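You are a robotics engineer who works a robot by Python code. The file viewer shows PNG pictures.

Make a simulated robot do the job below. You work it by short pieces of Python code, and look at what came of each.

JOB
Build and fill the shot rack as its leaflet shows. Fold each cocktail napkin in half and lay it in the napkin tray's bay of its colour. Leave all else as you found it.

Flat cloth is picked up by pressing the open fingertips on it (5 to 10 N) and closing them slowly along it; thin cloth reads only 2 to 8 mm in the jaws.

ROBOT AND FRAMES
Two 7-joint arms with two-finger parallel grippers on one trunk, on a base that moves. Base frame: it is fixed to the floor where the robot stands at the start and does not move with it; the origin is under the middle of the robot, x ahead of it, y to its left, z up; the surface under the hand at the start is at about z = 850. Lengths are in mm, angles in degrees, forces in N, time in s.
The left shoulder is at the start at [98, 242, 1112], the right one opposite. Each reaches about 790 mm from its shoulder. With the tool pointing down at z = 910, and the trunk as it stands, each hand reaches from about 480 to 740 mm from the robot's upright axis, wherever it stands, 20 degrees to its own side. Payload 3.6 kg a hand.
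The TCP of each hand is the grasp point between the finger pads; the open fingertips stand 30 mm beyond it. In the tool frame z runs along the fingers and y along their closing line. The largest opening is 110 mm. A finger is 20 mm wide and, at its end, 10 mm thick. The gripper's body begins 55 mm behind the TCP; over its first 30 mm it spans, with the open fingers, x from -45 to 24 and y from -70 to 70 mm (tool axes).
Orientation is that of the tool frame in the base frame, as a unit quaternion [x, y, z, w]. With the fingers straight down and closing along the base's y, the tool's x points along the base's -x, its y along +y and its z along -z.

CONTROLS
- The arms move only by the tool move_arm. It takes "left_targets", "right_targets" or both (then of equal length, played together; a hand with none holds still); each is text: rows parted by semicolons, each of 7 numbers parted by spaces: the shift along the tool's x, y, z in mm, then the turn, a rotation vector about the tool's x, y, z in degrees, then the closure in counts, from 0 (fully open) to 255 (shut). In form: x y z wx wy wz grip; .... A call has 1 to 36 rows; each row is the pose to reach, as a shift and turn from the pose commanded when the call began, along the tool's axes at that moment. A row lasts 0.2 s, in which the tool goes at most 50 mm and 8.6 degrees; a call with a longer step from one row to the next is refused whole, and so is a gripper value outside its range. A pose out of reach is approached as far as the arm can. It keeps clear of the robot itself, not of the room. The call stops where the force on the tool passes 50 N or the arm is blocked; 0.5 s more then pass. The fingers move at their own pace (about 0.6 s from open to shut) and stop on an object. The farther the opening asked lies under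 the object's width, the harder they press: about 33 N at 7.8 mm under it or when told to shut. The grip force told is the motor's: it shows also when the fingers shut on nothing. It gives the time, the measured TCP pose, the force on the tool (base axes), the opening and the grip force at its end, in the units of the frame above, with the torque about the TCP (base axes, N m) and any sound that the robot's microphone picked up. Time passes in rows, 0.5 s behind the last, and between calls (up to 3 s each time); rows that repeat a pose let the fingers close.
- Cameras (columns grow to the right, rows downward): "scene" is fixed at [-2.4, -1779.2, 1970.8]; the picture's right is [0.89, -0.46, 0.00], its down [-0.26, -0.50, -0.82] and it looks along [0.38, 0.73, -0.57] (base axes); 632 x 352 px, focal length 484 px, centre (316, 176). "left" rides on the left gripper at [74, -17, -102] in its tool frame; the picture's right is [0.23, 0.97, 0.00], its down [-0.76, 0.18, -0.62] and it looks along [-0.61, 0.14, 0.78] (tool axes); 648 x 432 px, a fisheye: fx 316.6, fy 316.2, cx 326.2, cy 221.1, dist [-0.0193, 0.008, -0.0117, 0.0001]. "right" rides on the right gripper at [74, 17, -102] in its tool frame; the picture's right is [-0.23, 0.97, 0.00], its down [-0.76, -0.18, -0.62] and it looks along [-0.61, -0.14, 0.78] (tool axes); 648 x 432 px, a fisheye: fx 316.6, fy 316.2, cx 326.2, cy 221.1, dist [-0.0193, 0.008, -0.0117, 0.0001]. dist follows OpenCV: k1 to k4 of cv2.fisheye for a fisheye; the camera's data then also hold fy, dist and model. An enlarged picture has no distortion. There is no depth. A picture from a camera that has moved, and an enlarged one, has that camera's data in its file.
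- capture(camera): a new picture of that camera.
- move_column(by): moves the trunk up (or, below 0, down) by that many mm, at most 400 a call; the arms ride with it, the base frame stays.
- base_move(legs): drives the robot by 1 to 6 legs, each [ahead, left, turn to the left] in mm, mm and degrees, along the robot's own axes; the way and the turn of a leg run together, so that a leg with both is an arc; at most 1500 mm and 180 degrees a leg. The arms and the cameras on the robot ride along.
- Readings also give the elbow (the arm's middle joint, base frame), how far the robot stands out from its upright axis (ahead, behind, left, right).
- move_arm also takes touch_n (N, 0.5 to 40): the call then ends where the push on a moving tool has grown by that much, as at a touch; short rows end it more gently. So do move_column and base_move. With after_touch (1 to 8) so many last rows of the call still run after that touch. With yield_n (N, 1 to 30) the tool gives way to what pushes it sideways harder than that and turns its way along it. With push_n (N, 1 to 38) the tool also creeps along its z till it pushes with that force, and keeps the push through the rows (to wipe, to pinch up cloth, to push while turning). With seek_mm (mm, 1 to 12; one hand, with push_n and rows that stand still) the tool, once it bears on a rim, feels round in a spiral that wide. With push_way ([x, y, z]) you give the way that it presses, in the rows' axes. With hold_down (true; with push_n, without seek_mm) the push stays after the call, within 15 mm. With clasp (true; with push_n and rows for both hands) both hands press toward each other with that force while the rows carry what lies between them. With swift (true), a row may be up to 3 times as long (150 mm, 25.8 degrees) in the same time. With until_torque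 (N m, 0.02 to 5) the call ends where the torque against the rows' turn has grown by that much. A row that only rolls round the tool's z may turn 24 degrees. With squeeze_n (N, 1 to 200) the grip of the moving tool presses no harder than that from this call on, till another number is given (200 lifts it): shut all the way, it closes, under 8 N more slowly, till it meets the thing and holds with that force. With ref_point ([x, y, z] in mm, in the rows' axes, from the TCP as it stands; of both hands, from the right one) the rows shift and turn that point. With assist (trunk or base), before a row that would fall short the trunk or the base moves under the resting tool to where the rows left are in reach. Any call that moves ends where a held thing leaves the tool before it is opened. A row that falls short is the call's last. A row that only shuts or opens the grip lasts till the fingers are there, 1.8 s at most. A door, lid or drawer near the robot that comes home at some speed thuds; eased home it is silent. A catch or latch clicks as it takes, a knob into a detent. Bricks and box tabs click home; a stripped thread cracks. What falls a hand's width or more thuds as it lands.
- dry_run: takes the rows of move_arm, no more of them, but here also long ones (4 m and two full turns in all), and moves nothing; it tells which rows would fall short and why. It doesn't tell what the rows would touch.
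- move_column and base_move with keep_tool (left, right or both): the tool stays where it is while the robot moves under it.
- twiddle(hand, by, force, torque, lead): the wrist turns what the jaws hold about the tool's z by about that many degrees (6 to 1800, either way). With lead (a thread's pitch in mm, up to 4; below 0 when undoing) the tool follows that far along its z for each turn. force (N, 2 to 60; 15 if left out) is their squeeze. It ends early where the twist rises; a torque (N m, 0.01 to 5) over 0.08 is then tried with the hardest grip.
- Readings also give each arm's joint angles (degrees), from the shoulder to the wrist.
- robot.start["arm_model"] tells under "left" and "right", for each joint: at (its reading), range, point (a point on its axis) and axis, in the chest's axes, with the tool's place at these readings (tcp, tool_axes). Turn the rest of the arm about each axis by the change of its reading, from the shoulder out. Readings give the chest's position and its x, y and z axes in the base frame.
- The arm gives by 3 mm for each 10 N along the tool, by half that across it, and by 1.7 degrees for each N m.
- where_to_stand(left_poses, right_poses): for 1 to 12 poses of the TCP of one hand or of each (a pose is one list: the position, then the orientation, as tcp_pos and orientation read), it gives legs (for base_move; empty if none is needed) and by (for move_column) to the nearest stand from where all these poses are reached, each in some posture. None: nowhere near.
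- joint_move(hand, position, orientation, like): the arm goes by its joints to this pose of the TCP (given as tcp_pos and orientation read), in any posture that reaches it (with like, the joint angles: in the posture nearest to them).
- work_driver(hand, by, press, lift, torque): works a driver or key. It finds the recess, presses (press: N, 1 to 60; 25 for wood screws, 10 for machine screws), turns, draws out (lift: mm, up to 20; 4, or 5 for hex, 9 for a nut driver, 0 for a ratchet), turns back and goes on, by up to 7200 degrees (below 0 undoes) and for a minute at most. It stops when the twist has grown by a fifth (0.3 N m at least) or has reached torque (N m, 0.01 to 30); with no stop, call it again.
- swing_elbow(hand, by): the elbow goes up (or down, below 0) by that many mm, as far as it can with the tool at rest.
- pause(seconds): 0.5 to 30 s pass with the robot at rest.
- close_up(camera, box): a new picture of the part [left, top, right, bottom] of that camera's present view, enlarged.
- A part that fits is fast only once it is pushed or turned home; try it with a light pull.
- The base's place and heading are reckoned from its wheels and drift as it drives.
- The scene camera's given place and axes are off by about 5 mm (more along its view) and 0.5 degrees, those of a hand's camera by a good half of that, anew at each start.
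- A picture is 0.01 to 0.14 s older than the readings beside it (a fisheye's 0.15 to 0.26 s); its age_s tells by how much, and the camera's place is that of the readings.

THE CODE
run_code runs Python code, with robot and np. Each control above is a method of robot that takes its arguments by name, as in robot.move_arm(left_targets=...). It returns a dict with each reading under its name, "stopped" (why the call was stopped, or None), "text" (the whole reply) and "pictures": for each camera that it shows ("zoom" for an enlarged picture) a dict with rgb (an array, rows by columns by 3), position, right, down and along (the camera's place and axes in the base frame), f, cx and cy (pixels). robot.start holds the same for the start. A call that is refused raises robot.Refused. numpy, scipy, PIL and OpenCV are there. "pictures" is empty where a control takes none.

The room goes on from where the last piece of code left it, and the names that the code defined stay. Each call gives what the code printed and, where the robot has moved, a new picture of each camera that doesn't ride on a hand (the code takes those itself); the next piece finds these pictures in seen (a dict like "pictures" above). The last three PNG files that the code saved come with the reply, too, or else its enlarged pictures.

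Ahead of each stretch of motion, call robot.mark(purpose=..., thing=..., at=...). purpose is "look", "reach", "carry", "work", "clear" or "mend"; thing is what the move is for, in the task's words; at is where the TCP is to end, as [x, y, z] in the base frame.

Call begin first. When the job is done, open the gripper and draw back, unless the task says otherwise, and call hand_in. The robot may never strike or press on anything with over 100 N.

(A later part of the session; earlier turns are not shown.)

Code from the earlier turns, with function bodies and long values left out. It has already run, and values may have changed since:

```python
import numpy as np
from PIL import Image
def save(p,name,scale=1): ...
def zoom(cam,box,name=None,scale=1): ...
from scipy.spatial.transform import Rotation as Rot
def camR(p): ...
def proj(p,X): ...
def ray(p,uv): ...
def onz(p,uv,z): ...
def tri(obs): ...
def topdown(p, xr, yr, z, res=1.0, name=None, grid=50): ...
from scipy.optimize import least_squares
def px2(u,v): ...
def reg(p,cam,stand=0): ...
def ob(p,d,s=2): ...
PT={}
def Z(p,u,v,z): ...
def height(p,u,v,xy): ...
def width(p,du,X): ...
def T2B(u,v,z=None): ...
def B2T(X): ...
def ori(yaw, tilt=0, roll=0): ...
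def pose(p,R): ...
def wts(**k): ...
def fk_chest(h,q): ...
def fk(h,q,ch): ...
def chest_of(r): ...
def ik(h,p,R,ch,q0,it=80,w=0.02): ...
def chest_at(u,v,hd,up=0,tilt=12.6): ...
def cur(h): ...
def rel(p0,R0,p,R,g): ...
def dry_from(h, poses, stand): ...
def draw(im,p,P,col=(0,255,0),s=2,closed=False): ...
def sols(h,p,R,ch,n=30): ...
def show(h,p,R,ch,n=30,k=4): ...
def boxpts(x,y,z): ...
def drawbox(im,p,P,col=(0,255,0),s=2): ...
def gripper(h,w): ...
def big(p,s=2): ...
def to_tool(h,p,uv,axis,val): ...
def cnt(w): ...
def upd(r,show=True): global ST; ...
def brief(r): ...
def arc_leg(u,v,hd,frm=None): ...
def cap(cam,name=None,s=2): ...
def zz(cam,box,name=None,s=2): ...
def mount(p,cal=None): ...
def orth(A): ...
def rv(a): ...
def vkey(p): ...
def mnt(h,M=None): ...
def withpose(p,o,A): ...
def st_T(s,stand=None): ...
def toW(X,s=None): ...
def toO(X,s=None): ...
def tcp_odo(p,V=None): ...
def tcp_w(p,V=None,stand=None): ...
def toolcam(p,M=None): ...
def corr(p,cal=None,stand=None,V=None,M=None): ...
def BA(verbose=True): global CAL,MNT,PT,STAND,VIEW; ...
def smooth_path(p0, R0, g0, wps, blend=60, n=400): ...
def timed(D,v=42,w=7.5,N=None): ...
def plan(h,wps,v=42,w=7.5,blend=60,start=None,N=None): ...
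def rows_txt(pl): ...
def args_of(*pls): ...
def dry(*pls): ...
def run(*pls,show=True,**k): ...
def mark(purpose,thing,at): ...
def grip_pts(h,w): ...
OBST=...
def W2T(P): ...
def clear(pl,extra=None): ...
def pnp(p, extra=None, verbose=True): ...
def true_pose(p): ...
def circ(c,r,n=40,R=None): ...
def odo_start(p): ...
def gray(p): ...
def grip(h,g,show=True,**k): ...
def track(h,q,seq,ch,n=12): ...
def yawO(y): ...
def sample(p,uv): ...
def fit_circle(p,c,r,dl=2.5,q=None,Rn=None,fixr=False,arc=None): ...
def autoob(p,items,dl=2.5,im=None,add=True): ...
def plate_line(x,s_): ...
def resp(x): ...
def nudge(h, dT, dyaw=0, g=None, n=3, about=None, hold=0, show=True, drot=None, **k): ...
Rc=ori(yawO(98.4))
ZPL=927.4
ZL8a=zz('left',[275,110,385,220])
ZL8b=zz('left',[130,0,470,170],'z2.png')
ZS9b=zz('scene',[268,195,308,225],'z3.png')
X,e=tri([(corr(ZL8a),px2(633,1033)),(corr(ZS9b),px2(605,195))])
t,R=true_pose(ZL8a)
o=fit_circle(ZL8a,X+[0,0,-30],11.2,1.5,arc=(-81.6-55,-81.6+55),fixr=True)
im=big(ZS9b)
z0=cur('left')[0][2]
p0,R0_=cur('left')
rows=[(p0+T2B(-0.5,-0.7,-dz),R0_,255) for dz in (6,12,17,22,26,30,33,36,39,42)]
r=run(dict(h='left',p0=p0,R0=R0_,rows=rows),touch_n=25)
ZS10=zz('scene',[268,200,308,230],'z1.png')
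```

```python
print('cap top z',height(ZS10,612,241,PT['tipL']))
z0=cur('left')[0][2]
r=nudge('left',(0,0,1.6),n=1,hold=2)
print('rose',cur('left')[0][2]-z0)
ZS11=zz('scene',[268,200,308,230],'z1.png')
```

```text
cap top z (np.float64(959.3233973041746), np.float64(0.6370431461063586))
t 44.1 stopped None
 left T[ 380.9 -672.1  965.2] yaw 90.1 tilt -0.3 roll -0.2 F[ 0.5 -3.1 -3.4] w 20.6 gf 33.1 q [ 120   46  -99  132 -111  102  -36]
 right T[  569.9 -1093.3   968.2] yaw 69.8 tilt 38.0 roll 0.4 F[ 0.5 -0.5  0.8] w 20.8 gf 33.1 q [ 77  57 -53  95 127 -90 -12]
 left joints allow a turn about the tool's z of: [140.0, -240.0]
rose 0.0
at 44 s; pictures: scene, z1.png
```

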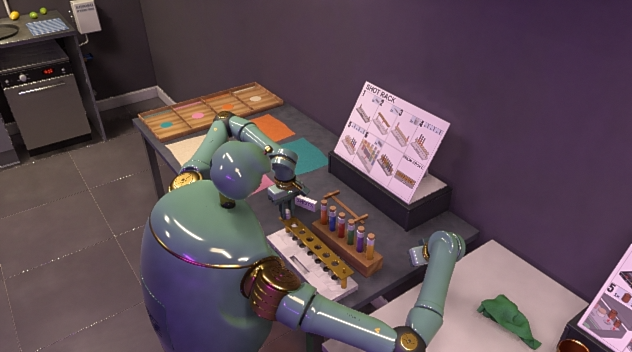

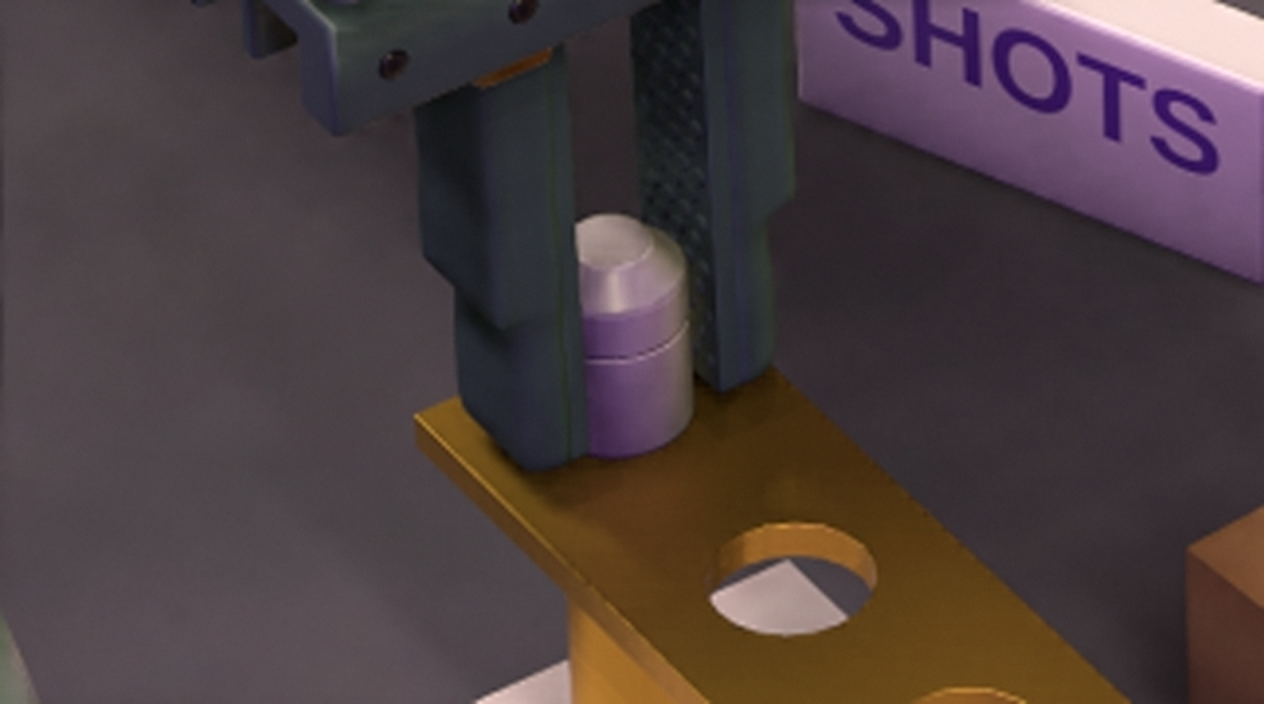

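```python
mark('clear','near cap of the shot rack',toO(np.r_[PT['tipL'][:2],1030]))
r=grip('left',cnt(40),show=False)
p0,R0_=cur('left'); H=toO(np.r_[PT['cR'][:2],1036])
OBST['capL']=((369,393),(-686,-662),(927,960))
pl=plan('left',[(np.r_[p0[:2],1042],Rc),(H,Rc,cnt(44))],blend=35); clear(pl)
if dry(pl):
    mark('reach','red tube',np.r_[H[:2],964])
    r=run(pl,show=False)
    Rp2=ori(yawO(8.4+105),38,-0.3); zt=Rp2.apply([0,0,1]); H2=toO(np.r_[PT['tipR'][:2],943.7+13+19.5])-20*zt
    pr=plan('right',[(T2B(430,-1050,1005),ori(8.4+96,38)),(H2+[0,0,10],Rp2),(H2,Rp2)],v=36,w=6.5); pr['rows']+=[pr['rows'][-1]]
    cappts=np.array([Rp2.inv().apply([x,y,-19.5])+[0,0,20] for x in (-11,0,11) for y in (-11,0,11)]); clear(pr,cappts)
    if dry(pr):
        mark('carry','far cap of the shot rack',H2-[0,0,29])
        r=run(pr); print(B2T(H2)); R7=cap('right','r.png'); ZS12=zz('scene',[322,250,368,284],'z1.png'); L9=cap('left','l.png')
```

```text
room {'table': 87, 'box': 205, 'leaflet': 191, 'tubes': 17, 'postL': 10, 'postR': 168, 'white': 302, 'capL': 7}
dry (8 rows): every row is in reach
room {'table': 88, 'box': 220, 'leaflet': 251, 'tubes': 63, 'postL': 285, 'postR': 13, 'white': 83, 'capL': 282}
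dry (9 rows): every row is in reach
t 49.8 stopped None
 left T[ 496.9 -821.8 1036.4] yaw 90.2 tilt 0.1 roll 0.4 F[ 0.   0.1 -0.5] w 43.7 gf 0.2 q [ 124   12  -97   87 -104  108  -51]
 right T[ 386.5 -991.6  993.3] yaw 105.0 tilt 37.9 roll -0.4 F[ 0.8  1.2 -0.3] w 20.8 gf 33.0 q [ 76  60 -52 128 141 -95 -11]
 right joints allow a turn about the tool's z of: [200.0, -200.0]
[ 385.5 -991.8  992. ]
at 50 s; pictures: scene, r.png, z1.png, l.png
```

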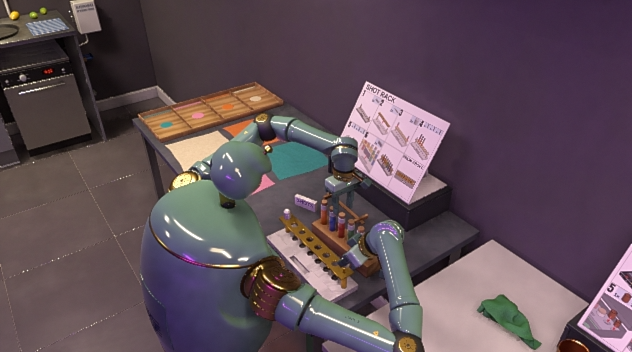

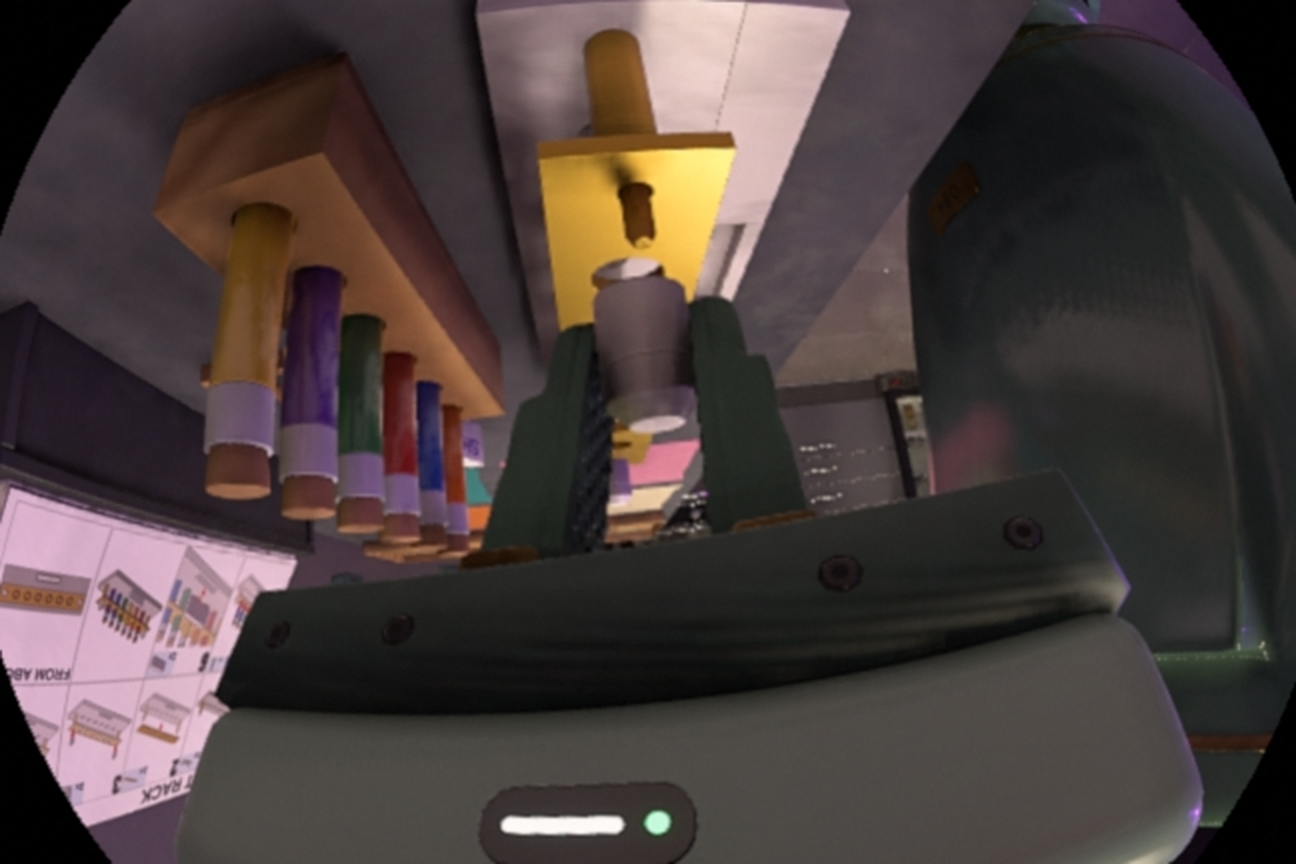

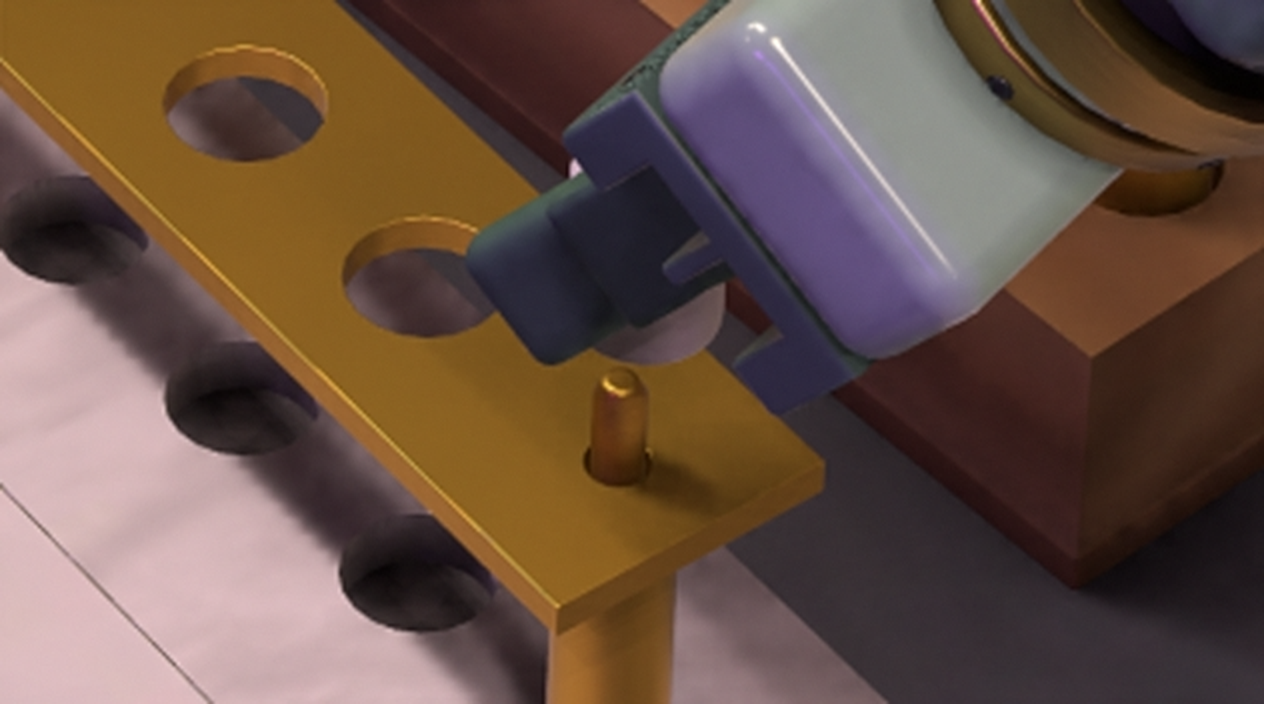

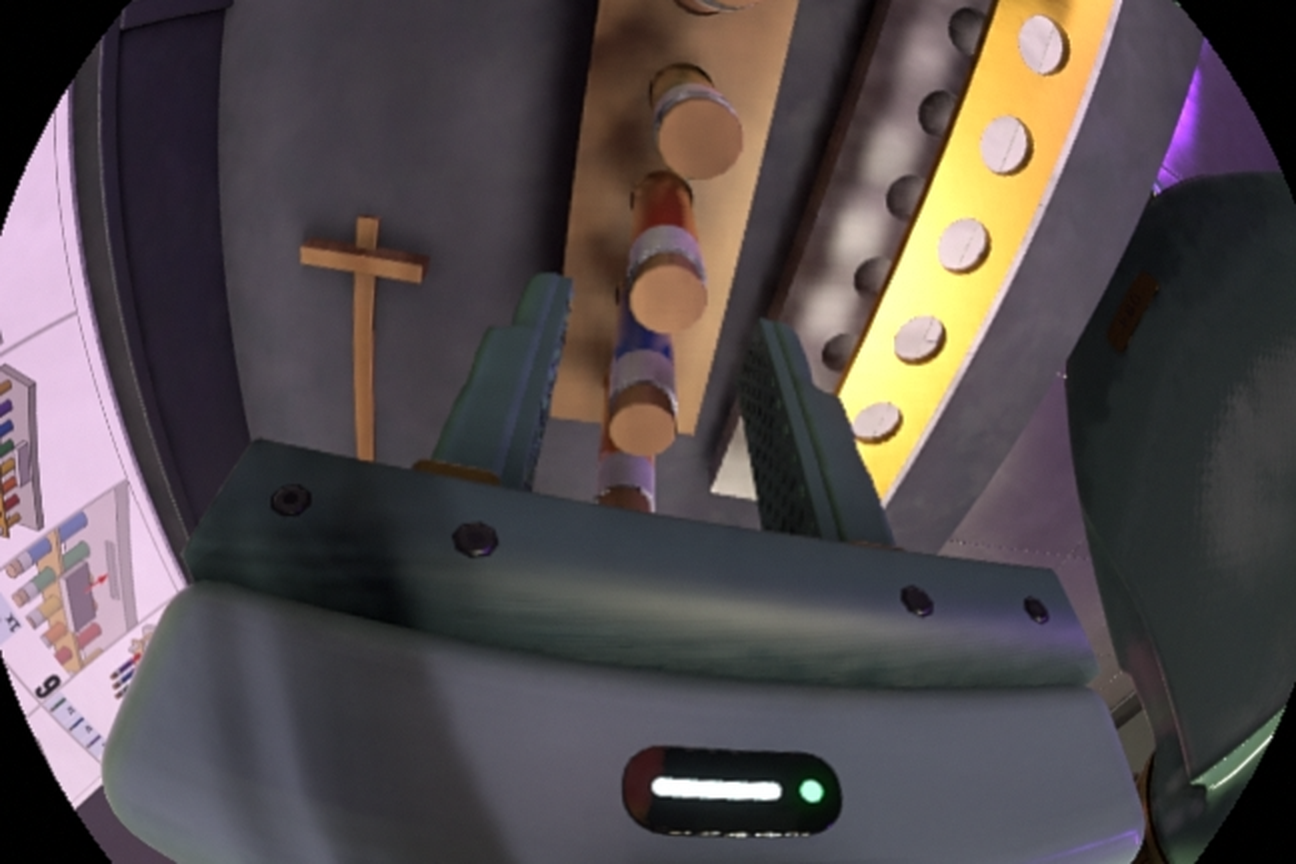

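```python
ZR7a=zz('right',[258,80,388,225],'z1.png'); ZR7b=zz('right',[70,0,440,270],'z2.png'); ZL9w=zz('left',[460,0,640,120],'z3.png')
```

```text
at 50 s; pictures: z1.png, z2.png, z3.png
```

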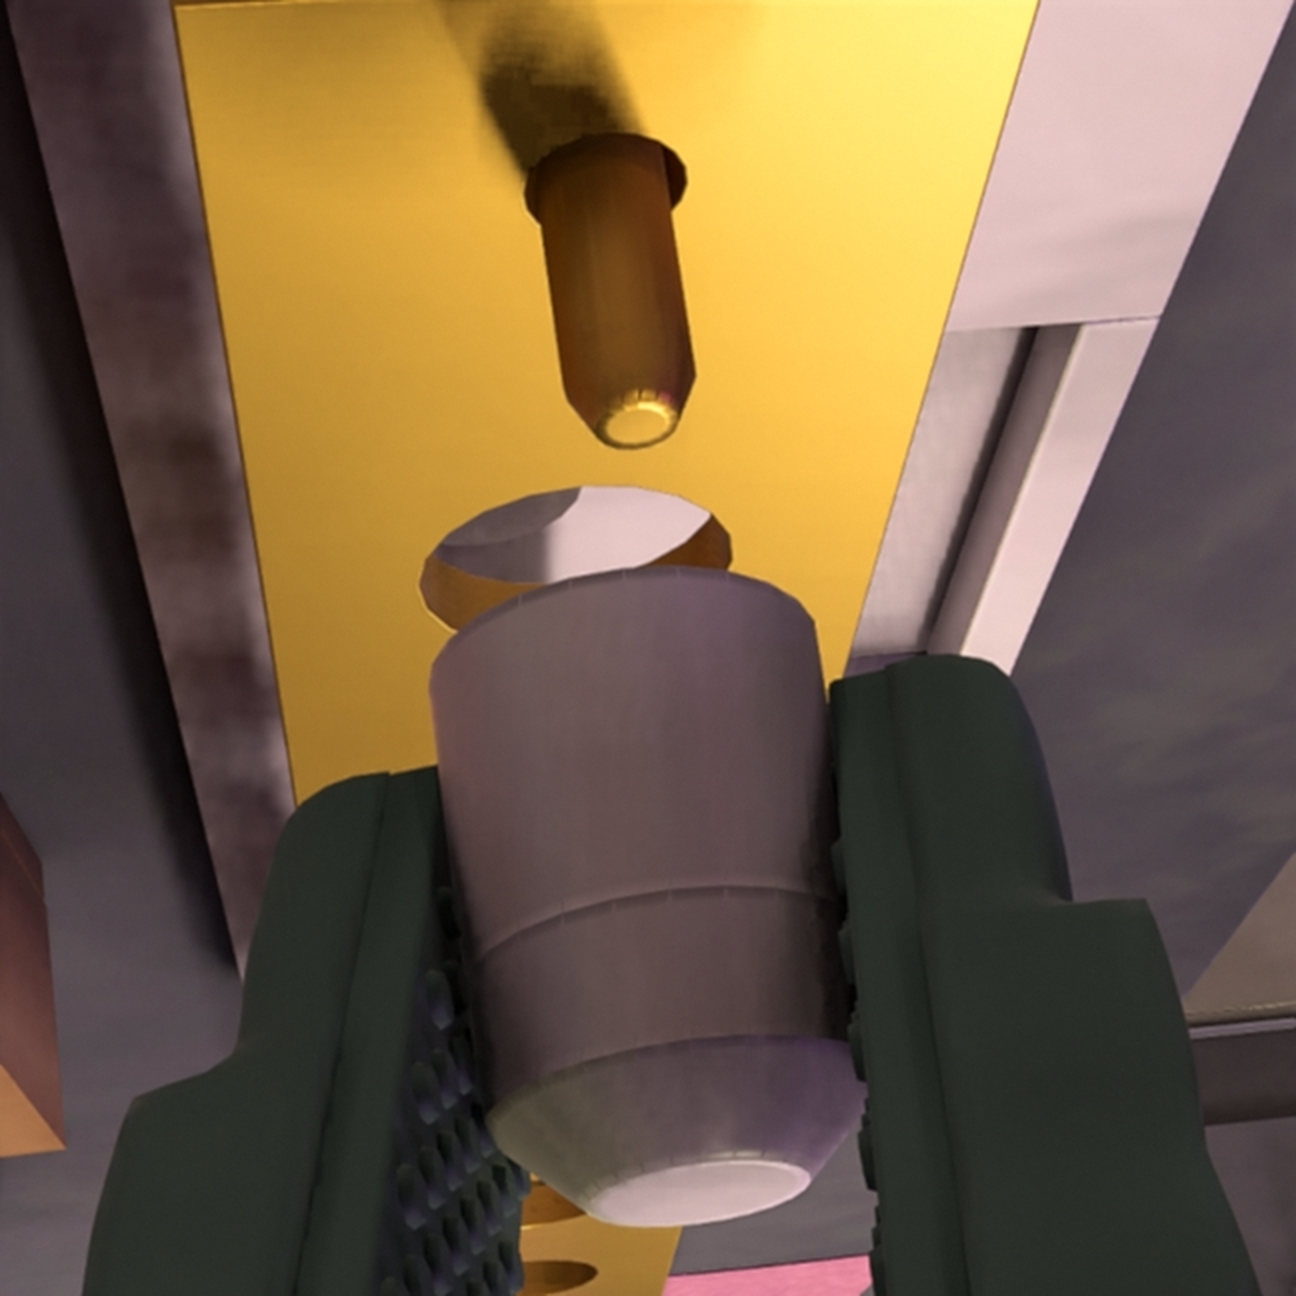

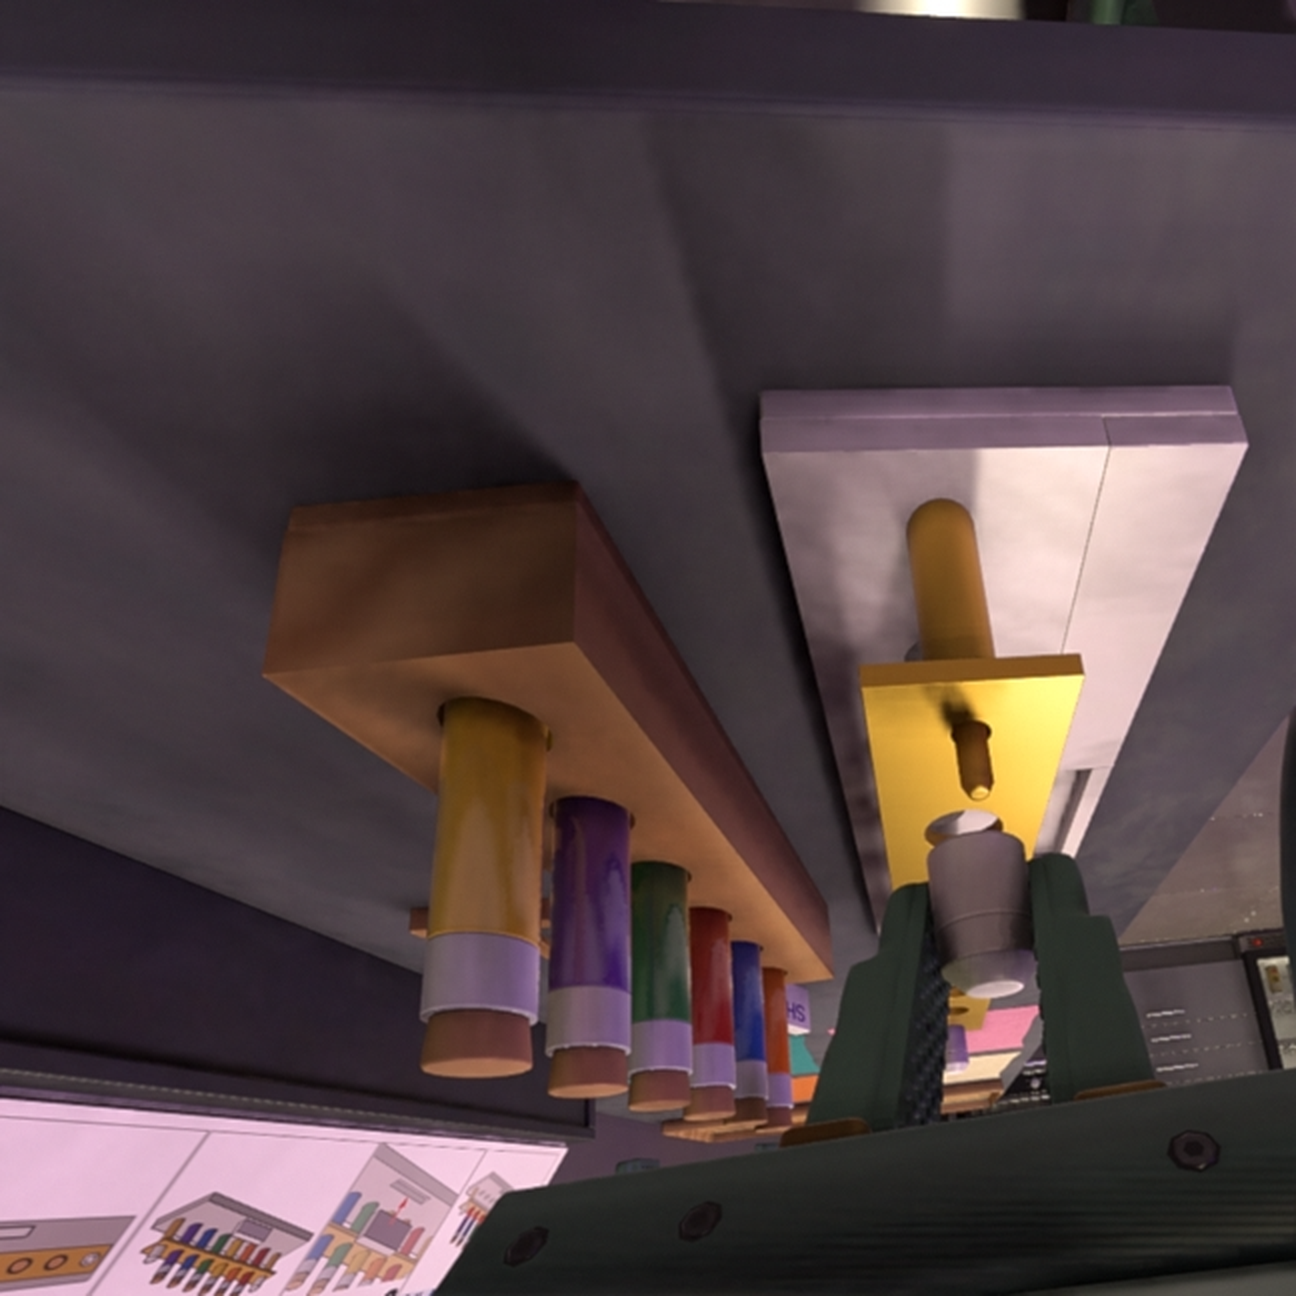

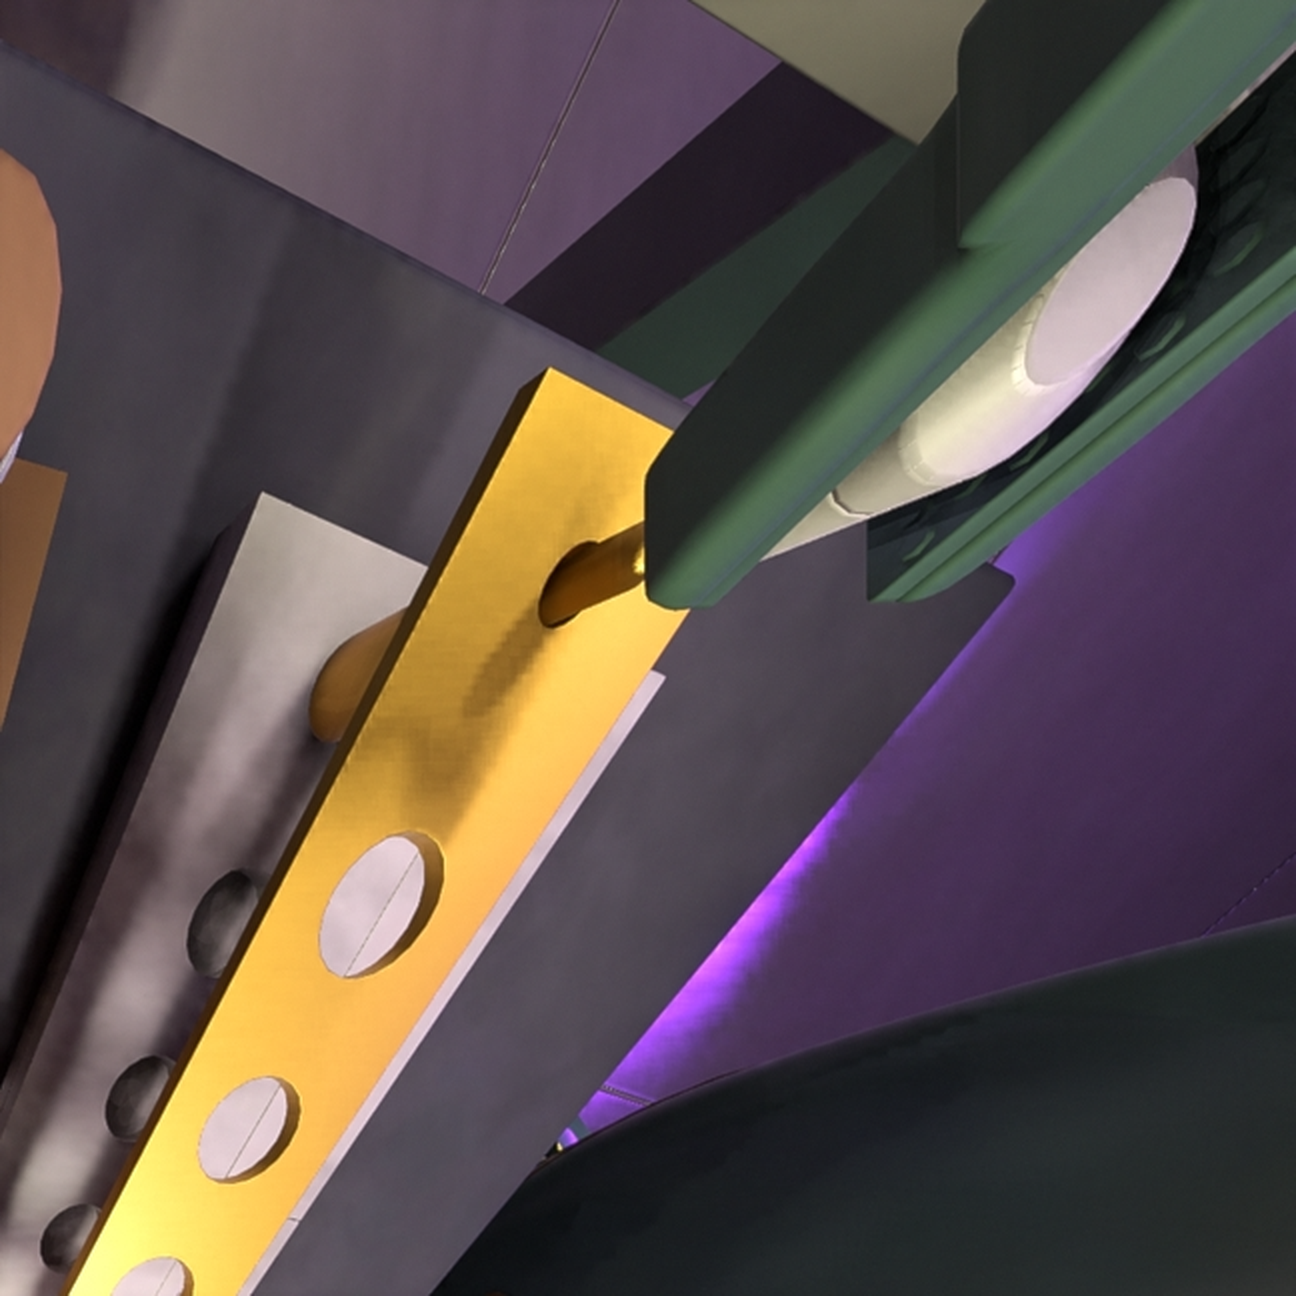

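```python
PT['qR']=np.r_[PT['tipR'][:2],ZPL]
ob(ZR7a,dict(tipR=(638,423),qR=(606,187),sNR=(1080,323))); ob(ZR7b,dict(bFR=(763,453),bNR=(1248,443),kNR=(574,642),kNL=(832,977))); pnp(ZR7a)
ob(ZL9w,dict(bFR=(262,492),bNR=(666,677),kNR=(66,473))); autoob(ZL9w,[('q6',11.9),('q5',11.9)],2); pnp(ZL9w)
rims=[(ZR7a,[(433,665),(457,633),(520,594),(575,576),(625,568),(680,567),(728,572),(775,588),(815,622)]),(ZS12,[(592,347),(620,360),(650,365),(685,360),(710,344),(723,320)])]
tops=[(ZR7a,(699,1192)),(ZL9w,(1112,284))]
def rescap(x):
    Q=Rot.from_rotvec(np.radians([x[3],x[4],0])); n=Q.apply([0,0,1]); r=[]
    C=circ(x[:3],x[5],720,Q)
    for p,L in rims:
        q=corr(p); uv=proj(q,C); sc=np.linalg.norm(x[:3]-q['position'])/q['f']
        for a in L: r.append(np.linalg.norm(uv-px2(*a),axis=1).min()*sc)
    for p,a in tops:
        q=corr(p); r+=list((proj(q,x[:3]+x[6]*n)-px2(*a))*np.linalg.norm(x[:3]-q['position'])/q['f']*(1 if p is ZR7a else 0.4))
    return np.r_[r,(x[5]-11)*1,(x[6]-31)*0.2,x[3]*0.05,x[4]*0.05]
f=least_squares(rescap,np.r_[PT['tipR']+[1,-2,13],0,0,11,31],diff_step=1e-5,x_scale=1); print(W2T(f.x[:3]-PT['tipR']),f.x[3:],np.round(f.fun,2).tolist())
t,R=true_pose(ZR7a); print('in tool',R.inv().apply(f.x[:3]-t),'expected',Rp2.inv().apply([0,0,-19.5])+[0,0,20])
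print('pin in scene',W2T(Z(ZS12,620,380,PT['tipR'][2])-PT['tipR']))
```

```text
view [ 1.84 -1.04  0.14  0.09  0.03  0.12] [('tipR', 0.7), ('qR', 2.0), ('sNR', 0.8), ('bFR', 0.9), ('bNR', 1.2), ('kNR', 1.1), ('kNL', 1.1)]
q6 d [-1.  -1.2] r 11.97 inl 0.94
q5 d [-0.9 -1.1] r 11.91 inl 0.88
view [ 0.73  1.06  0.1  -0.03 -0.04 -0.02] [('bFR', 0.8), ('bNR', 0.6), ('kNR', 0.4), ('q6', 1.0), ('q5', 0.4)]
[ 2.4 -3.  17.1] [ 1.3  0.4 11.3 31.3] [0.35, 0.15, 0.06, 0.19, 0.33, 0.51, 0.63, 0.88, 1.17, 1.0, 0.96, 0.96, 0.84, 0.33, 0.5, 0.91, 0.56, -0.6, -0.38, 0.34, 0.07, 0.07, 0.02]
in tool [11.7  0.8 32.2] expected [12.   0.1 35.4]
pin in scene [0.2 0.1 0. ]
at 50 s; pictures: none, as the robot has not moved
```

```python
def rim_res(q,uv,c,n,r):
    d=ray(q,uv); o=q['position']; t=np.dot(c-o,n)/np.dot(d,n); X=o+t*d; e=X-c; L=np.linalg.norm(e); e/=L
    tg=np.cross(n,e); m=np.cross(d,tg); m/=np.linalg.norm(m); return (L-r)*abs(np.dot(m,e))
def rescap(x,use=(0,1),wl=0.4):
    Q=Rot.from_rotvec(np.radians([x[3],x[4],0])); n=Q.apply([0,0,1]); r=[]
    for i in use:
        p,L=rims[i]; q=corr(p); r+=[rim_res(q,px2(*a),x[:3],n,x[5]) for a in L]
    for p,a in tops:
        q=corr(p); r+=list((proj(q,x[:3]+x[6]*n)-px2(*a))*np.linalg.norm(x[:3]-q['position'])/q['f']*(1 if p is ZR7a else wl))
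    return np.r_[r,(x[5]-10.8)*1,(x[6]-30.5)*0.2,x[3]*0.05,x[4]*0.05]
for use,wl in (((0,1),0.4),((0,1),0),((0,),0.4)):
    f=least_squares(lambda y:rescap(y+np.r_[PT['tipR'],0,0,0,0],use,wl),np.r_[1,-2,13,0,0,11,31.]); print(use,wl,W2T(f.x[:3]),f.x[3:],np.round(f.fun,2).tolist())
f=least_squares(lambda y:rescap(y+np.r_[PT['tipR'],0,0,0,0]),np.r_[1,-2,13,0,0,11,31.]); Bc=f.x[:3]+PT['tipR']; Q=Rot.from_rotvec(np.radians([f.x[3],f.x[4],0]))
for p,nm in ((ZR7a,'z1.png'),(ZS12,'z2.png')):
    im=big(p)
    for dz,r_ in [(0,f.x[5]),(f.x[6]-5.3,11),(f.x[6],6)]: draw(im,p,circ(Bc+Q.apply([0,0,dz]),r_,R=Q))
    draw(im,p,circ(PT['tipR'],2.3),(0,255,255)); Image.fromarray(im).save(nm)
```

```text
(0, 1) 0.4 [ 2.4 -3.1 17. ] [ 1.2  0.4 11.2 31.5] [0.41, 0.13, -0.11, -0.22, -0.35, -0.52, -0.62, -0.85, -1.04, 0.99, 0.91, 0.89, 0.77, 0.3, -0.46, 0.93, 0.53, -0.6, -0.38, 0.38, 0.19, 0.06, 0.02]
(0, 1) 0 [ 2.5 -3.9 15.4] [-11.   -2.   11.   31.3] [0.46, -0.41, -0.01, 0.15, 0.12, -0.08, -0.34, -1.02, -0.41, 0.2, 0.41, 0.76, 0.89, 0.35, -0.73, 0.34, -0.08, -0.0, 0.0, 0.21, 0.17, -0.55, -0.1]
(0,) 0.4 [ 3.5 -3.7 17.4] [ 0.3 -1.4 10.9 31. ] [-0.02, 0.06, 0.12, 0.11, 0.04, -0.07, -0.1, -0.16, 0.1, 0.76, 0.54, -0.66, -0.54, 0.06, 0.11, 0.01, -0.07]
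at 50 s; pictures: z1.png, z2.png
```

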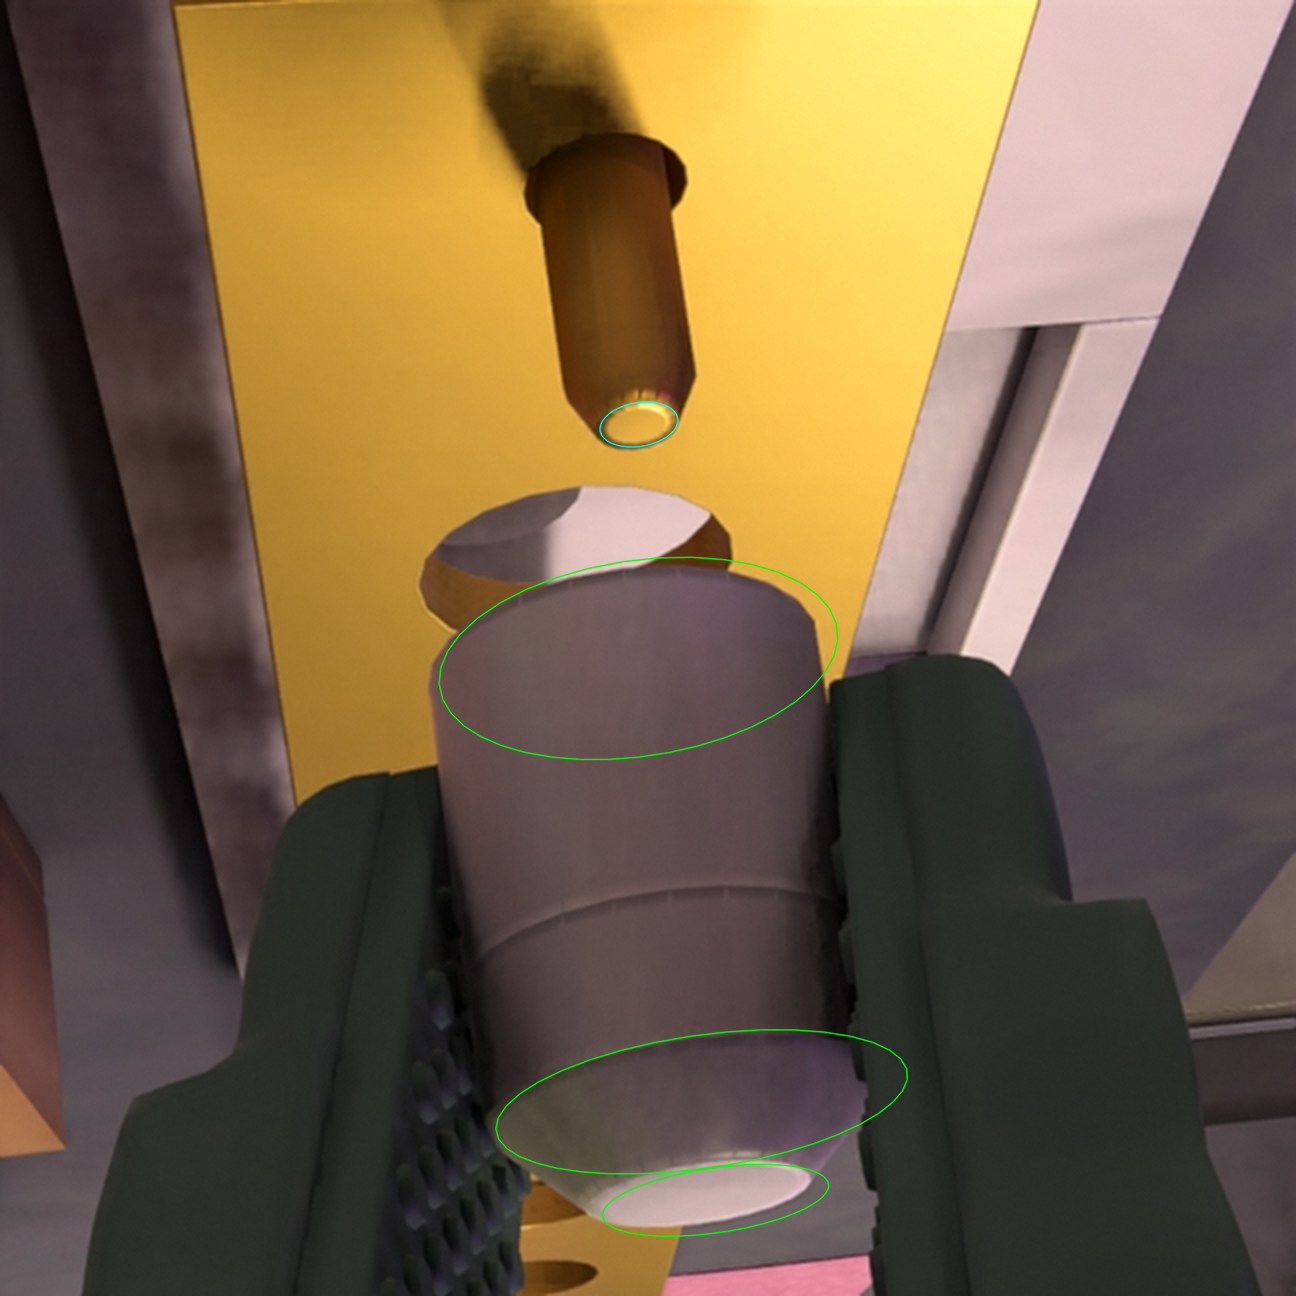

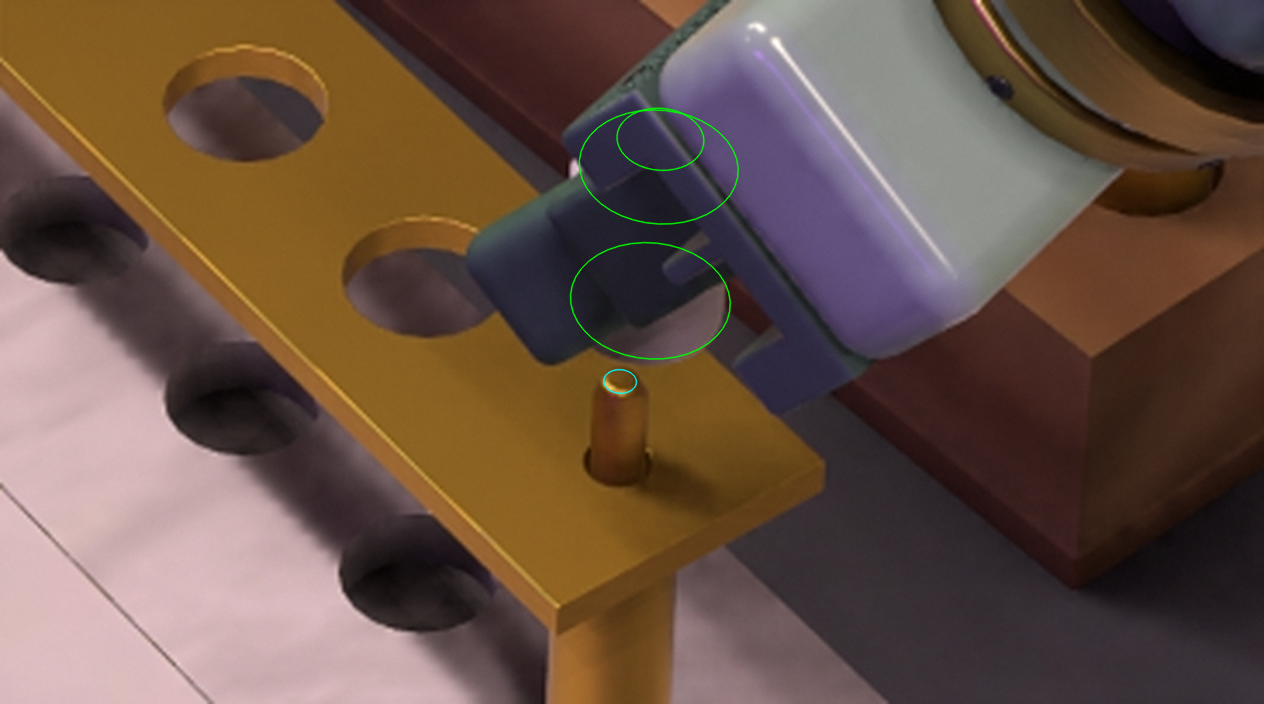

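```python
r=nudge('right',(-1.7,2.8,-9),n=2,hold=1)
ZR8a=zz('right',[258,80,388,225],'z1.png'); ZR8b=zz('right',[70,0,440,270],'z3.png'); ZS13=zz('scene',[322,250,368,284],'z2.png')
```

```text
t 50.5 stopped None
 left T[ 496.9 -821.3 1036.4] yaw 90.2 tilt 0.1 roll 0.4 F[0.6 0.5 0.1] w 43.7 gf 0.0 q [ 124   12  -97   87 -104  108  -51]
 right T[ 384.5 -989.3  982.7] yaw 104.8 tilt 37.9 roll -0.3 F[-0.5  0.7  0. ] w 20.8 gf 32.7 q [ 75  60 -53 128 140 -94 -12]
 right joints allow a turn about the tool's z of: [200.0, -200.0]
at 50 s; pictures: scene, z1.png, z3.png, z2.png
```

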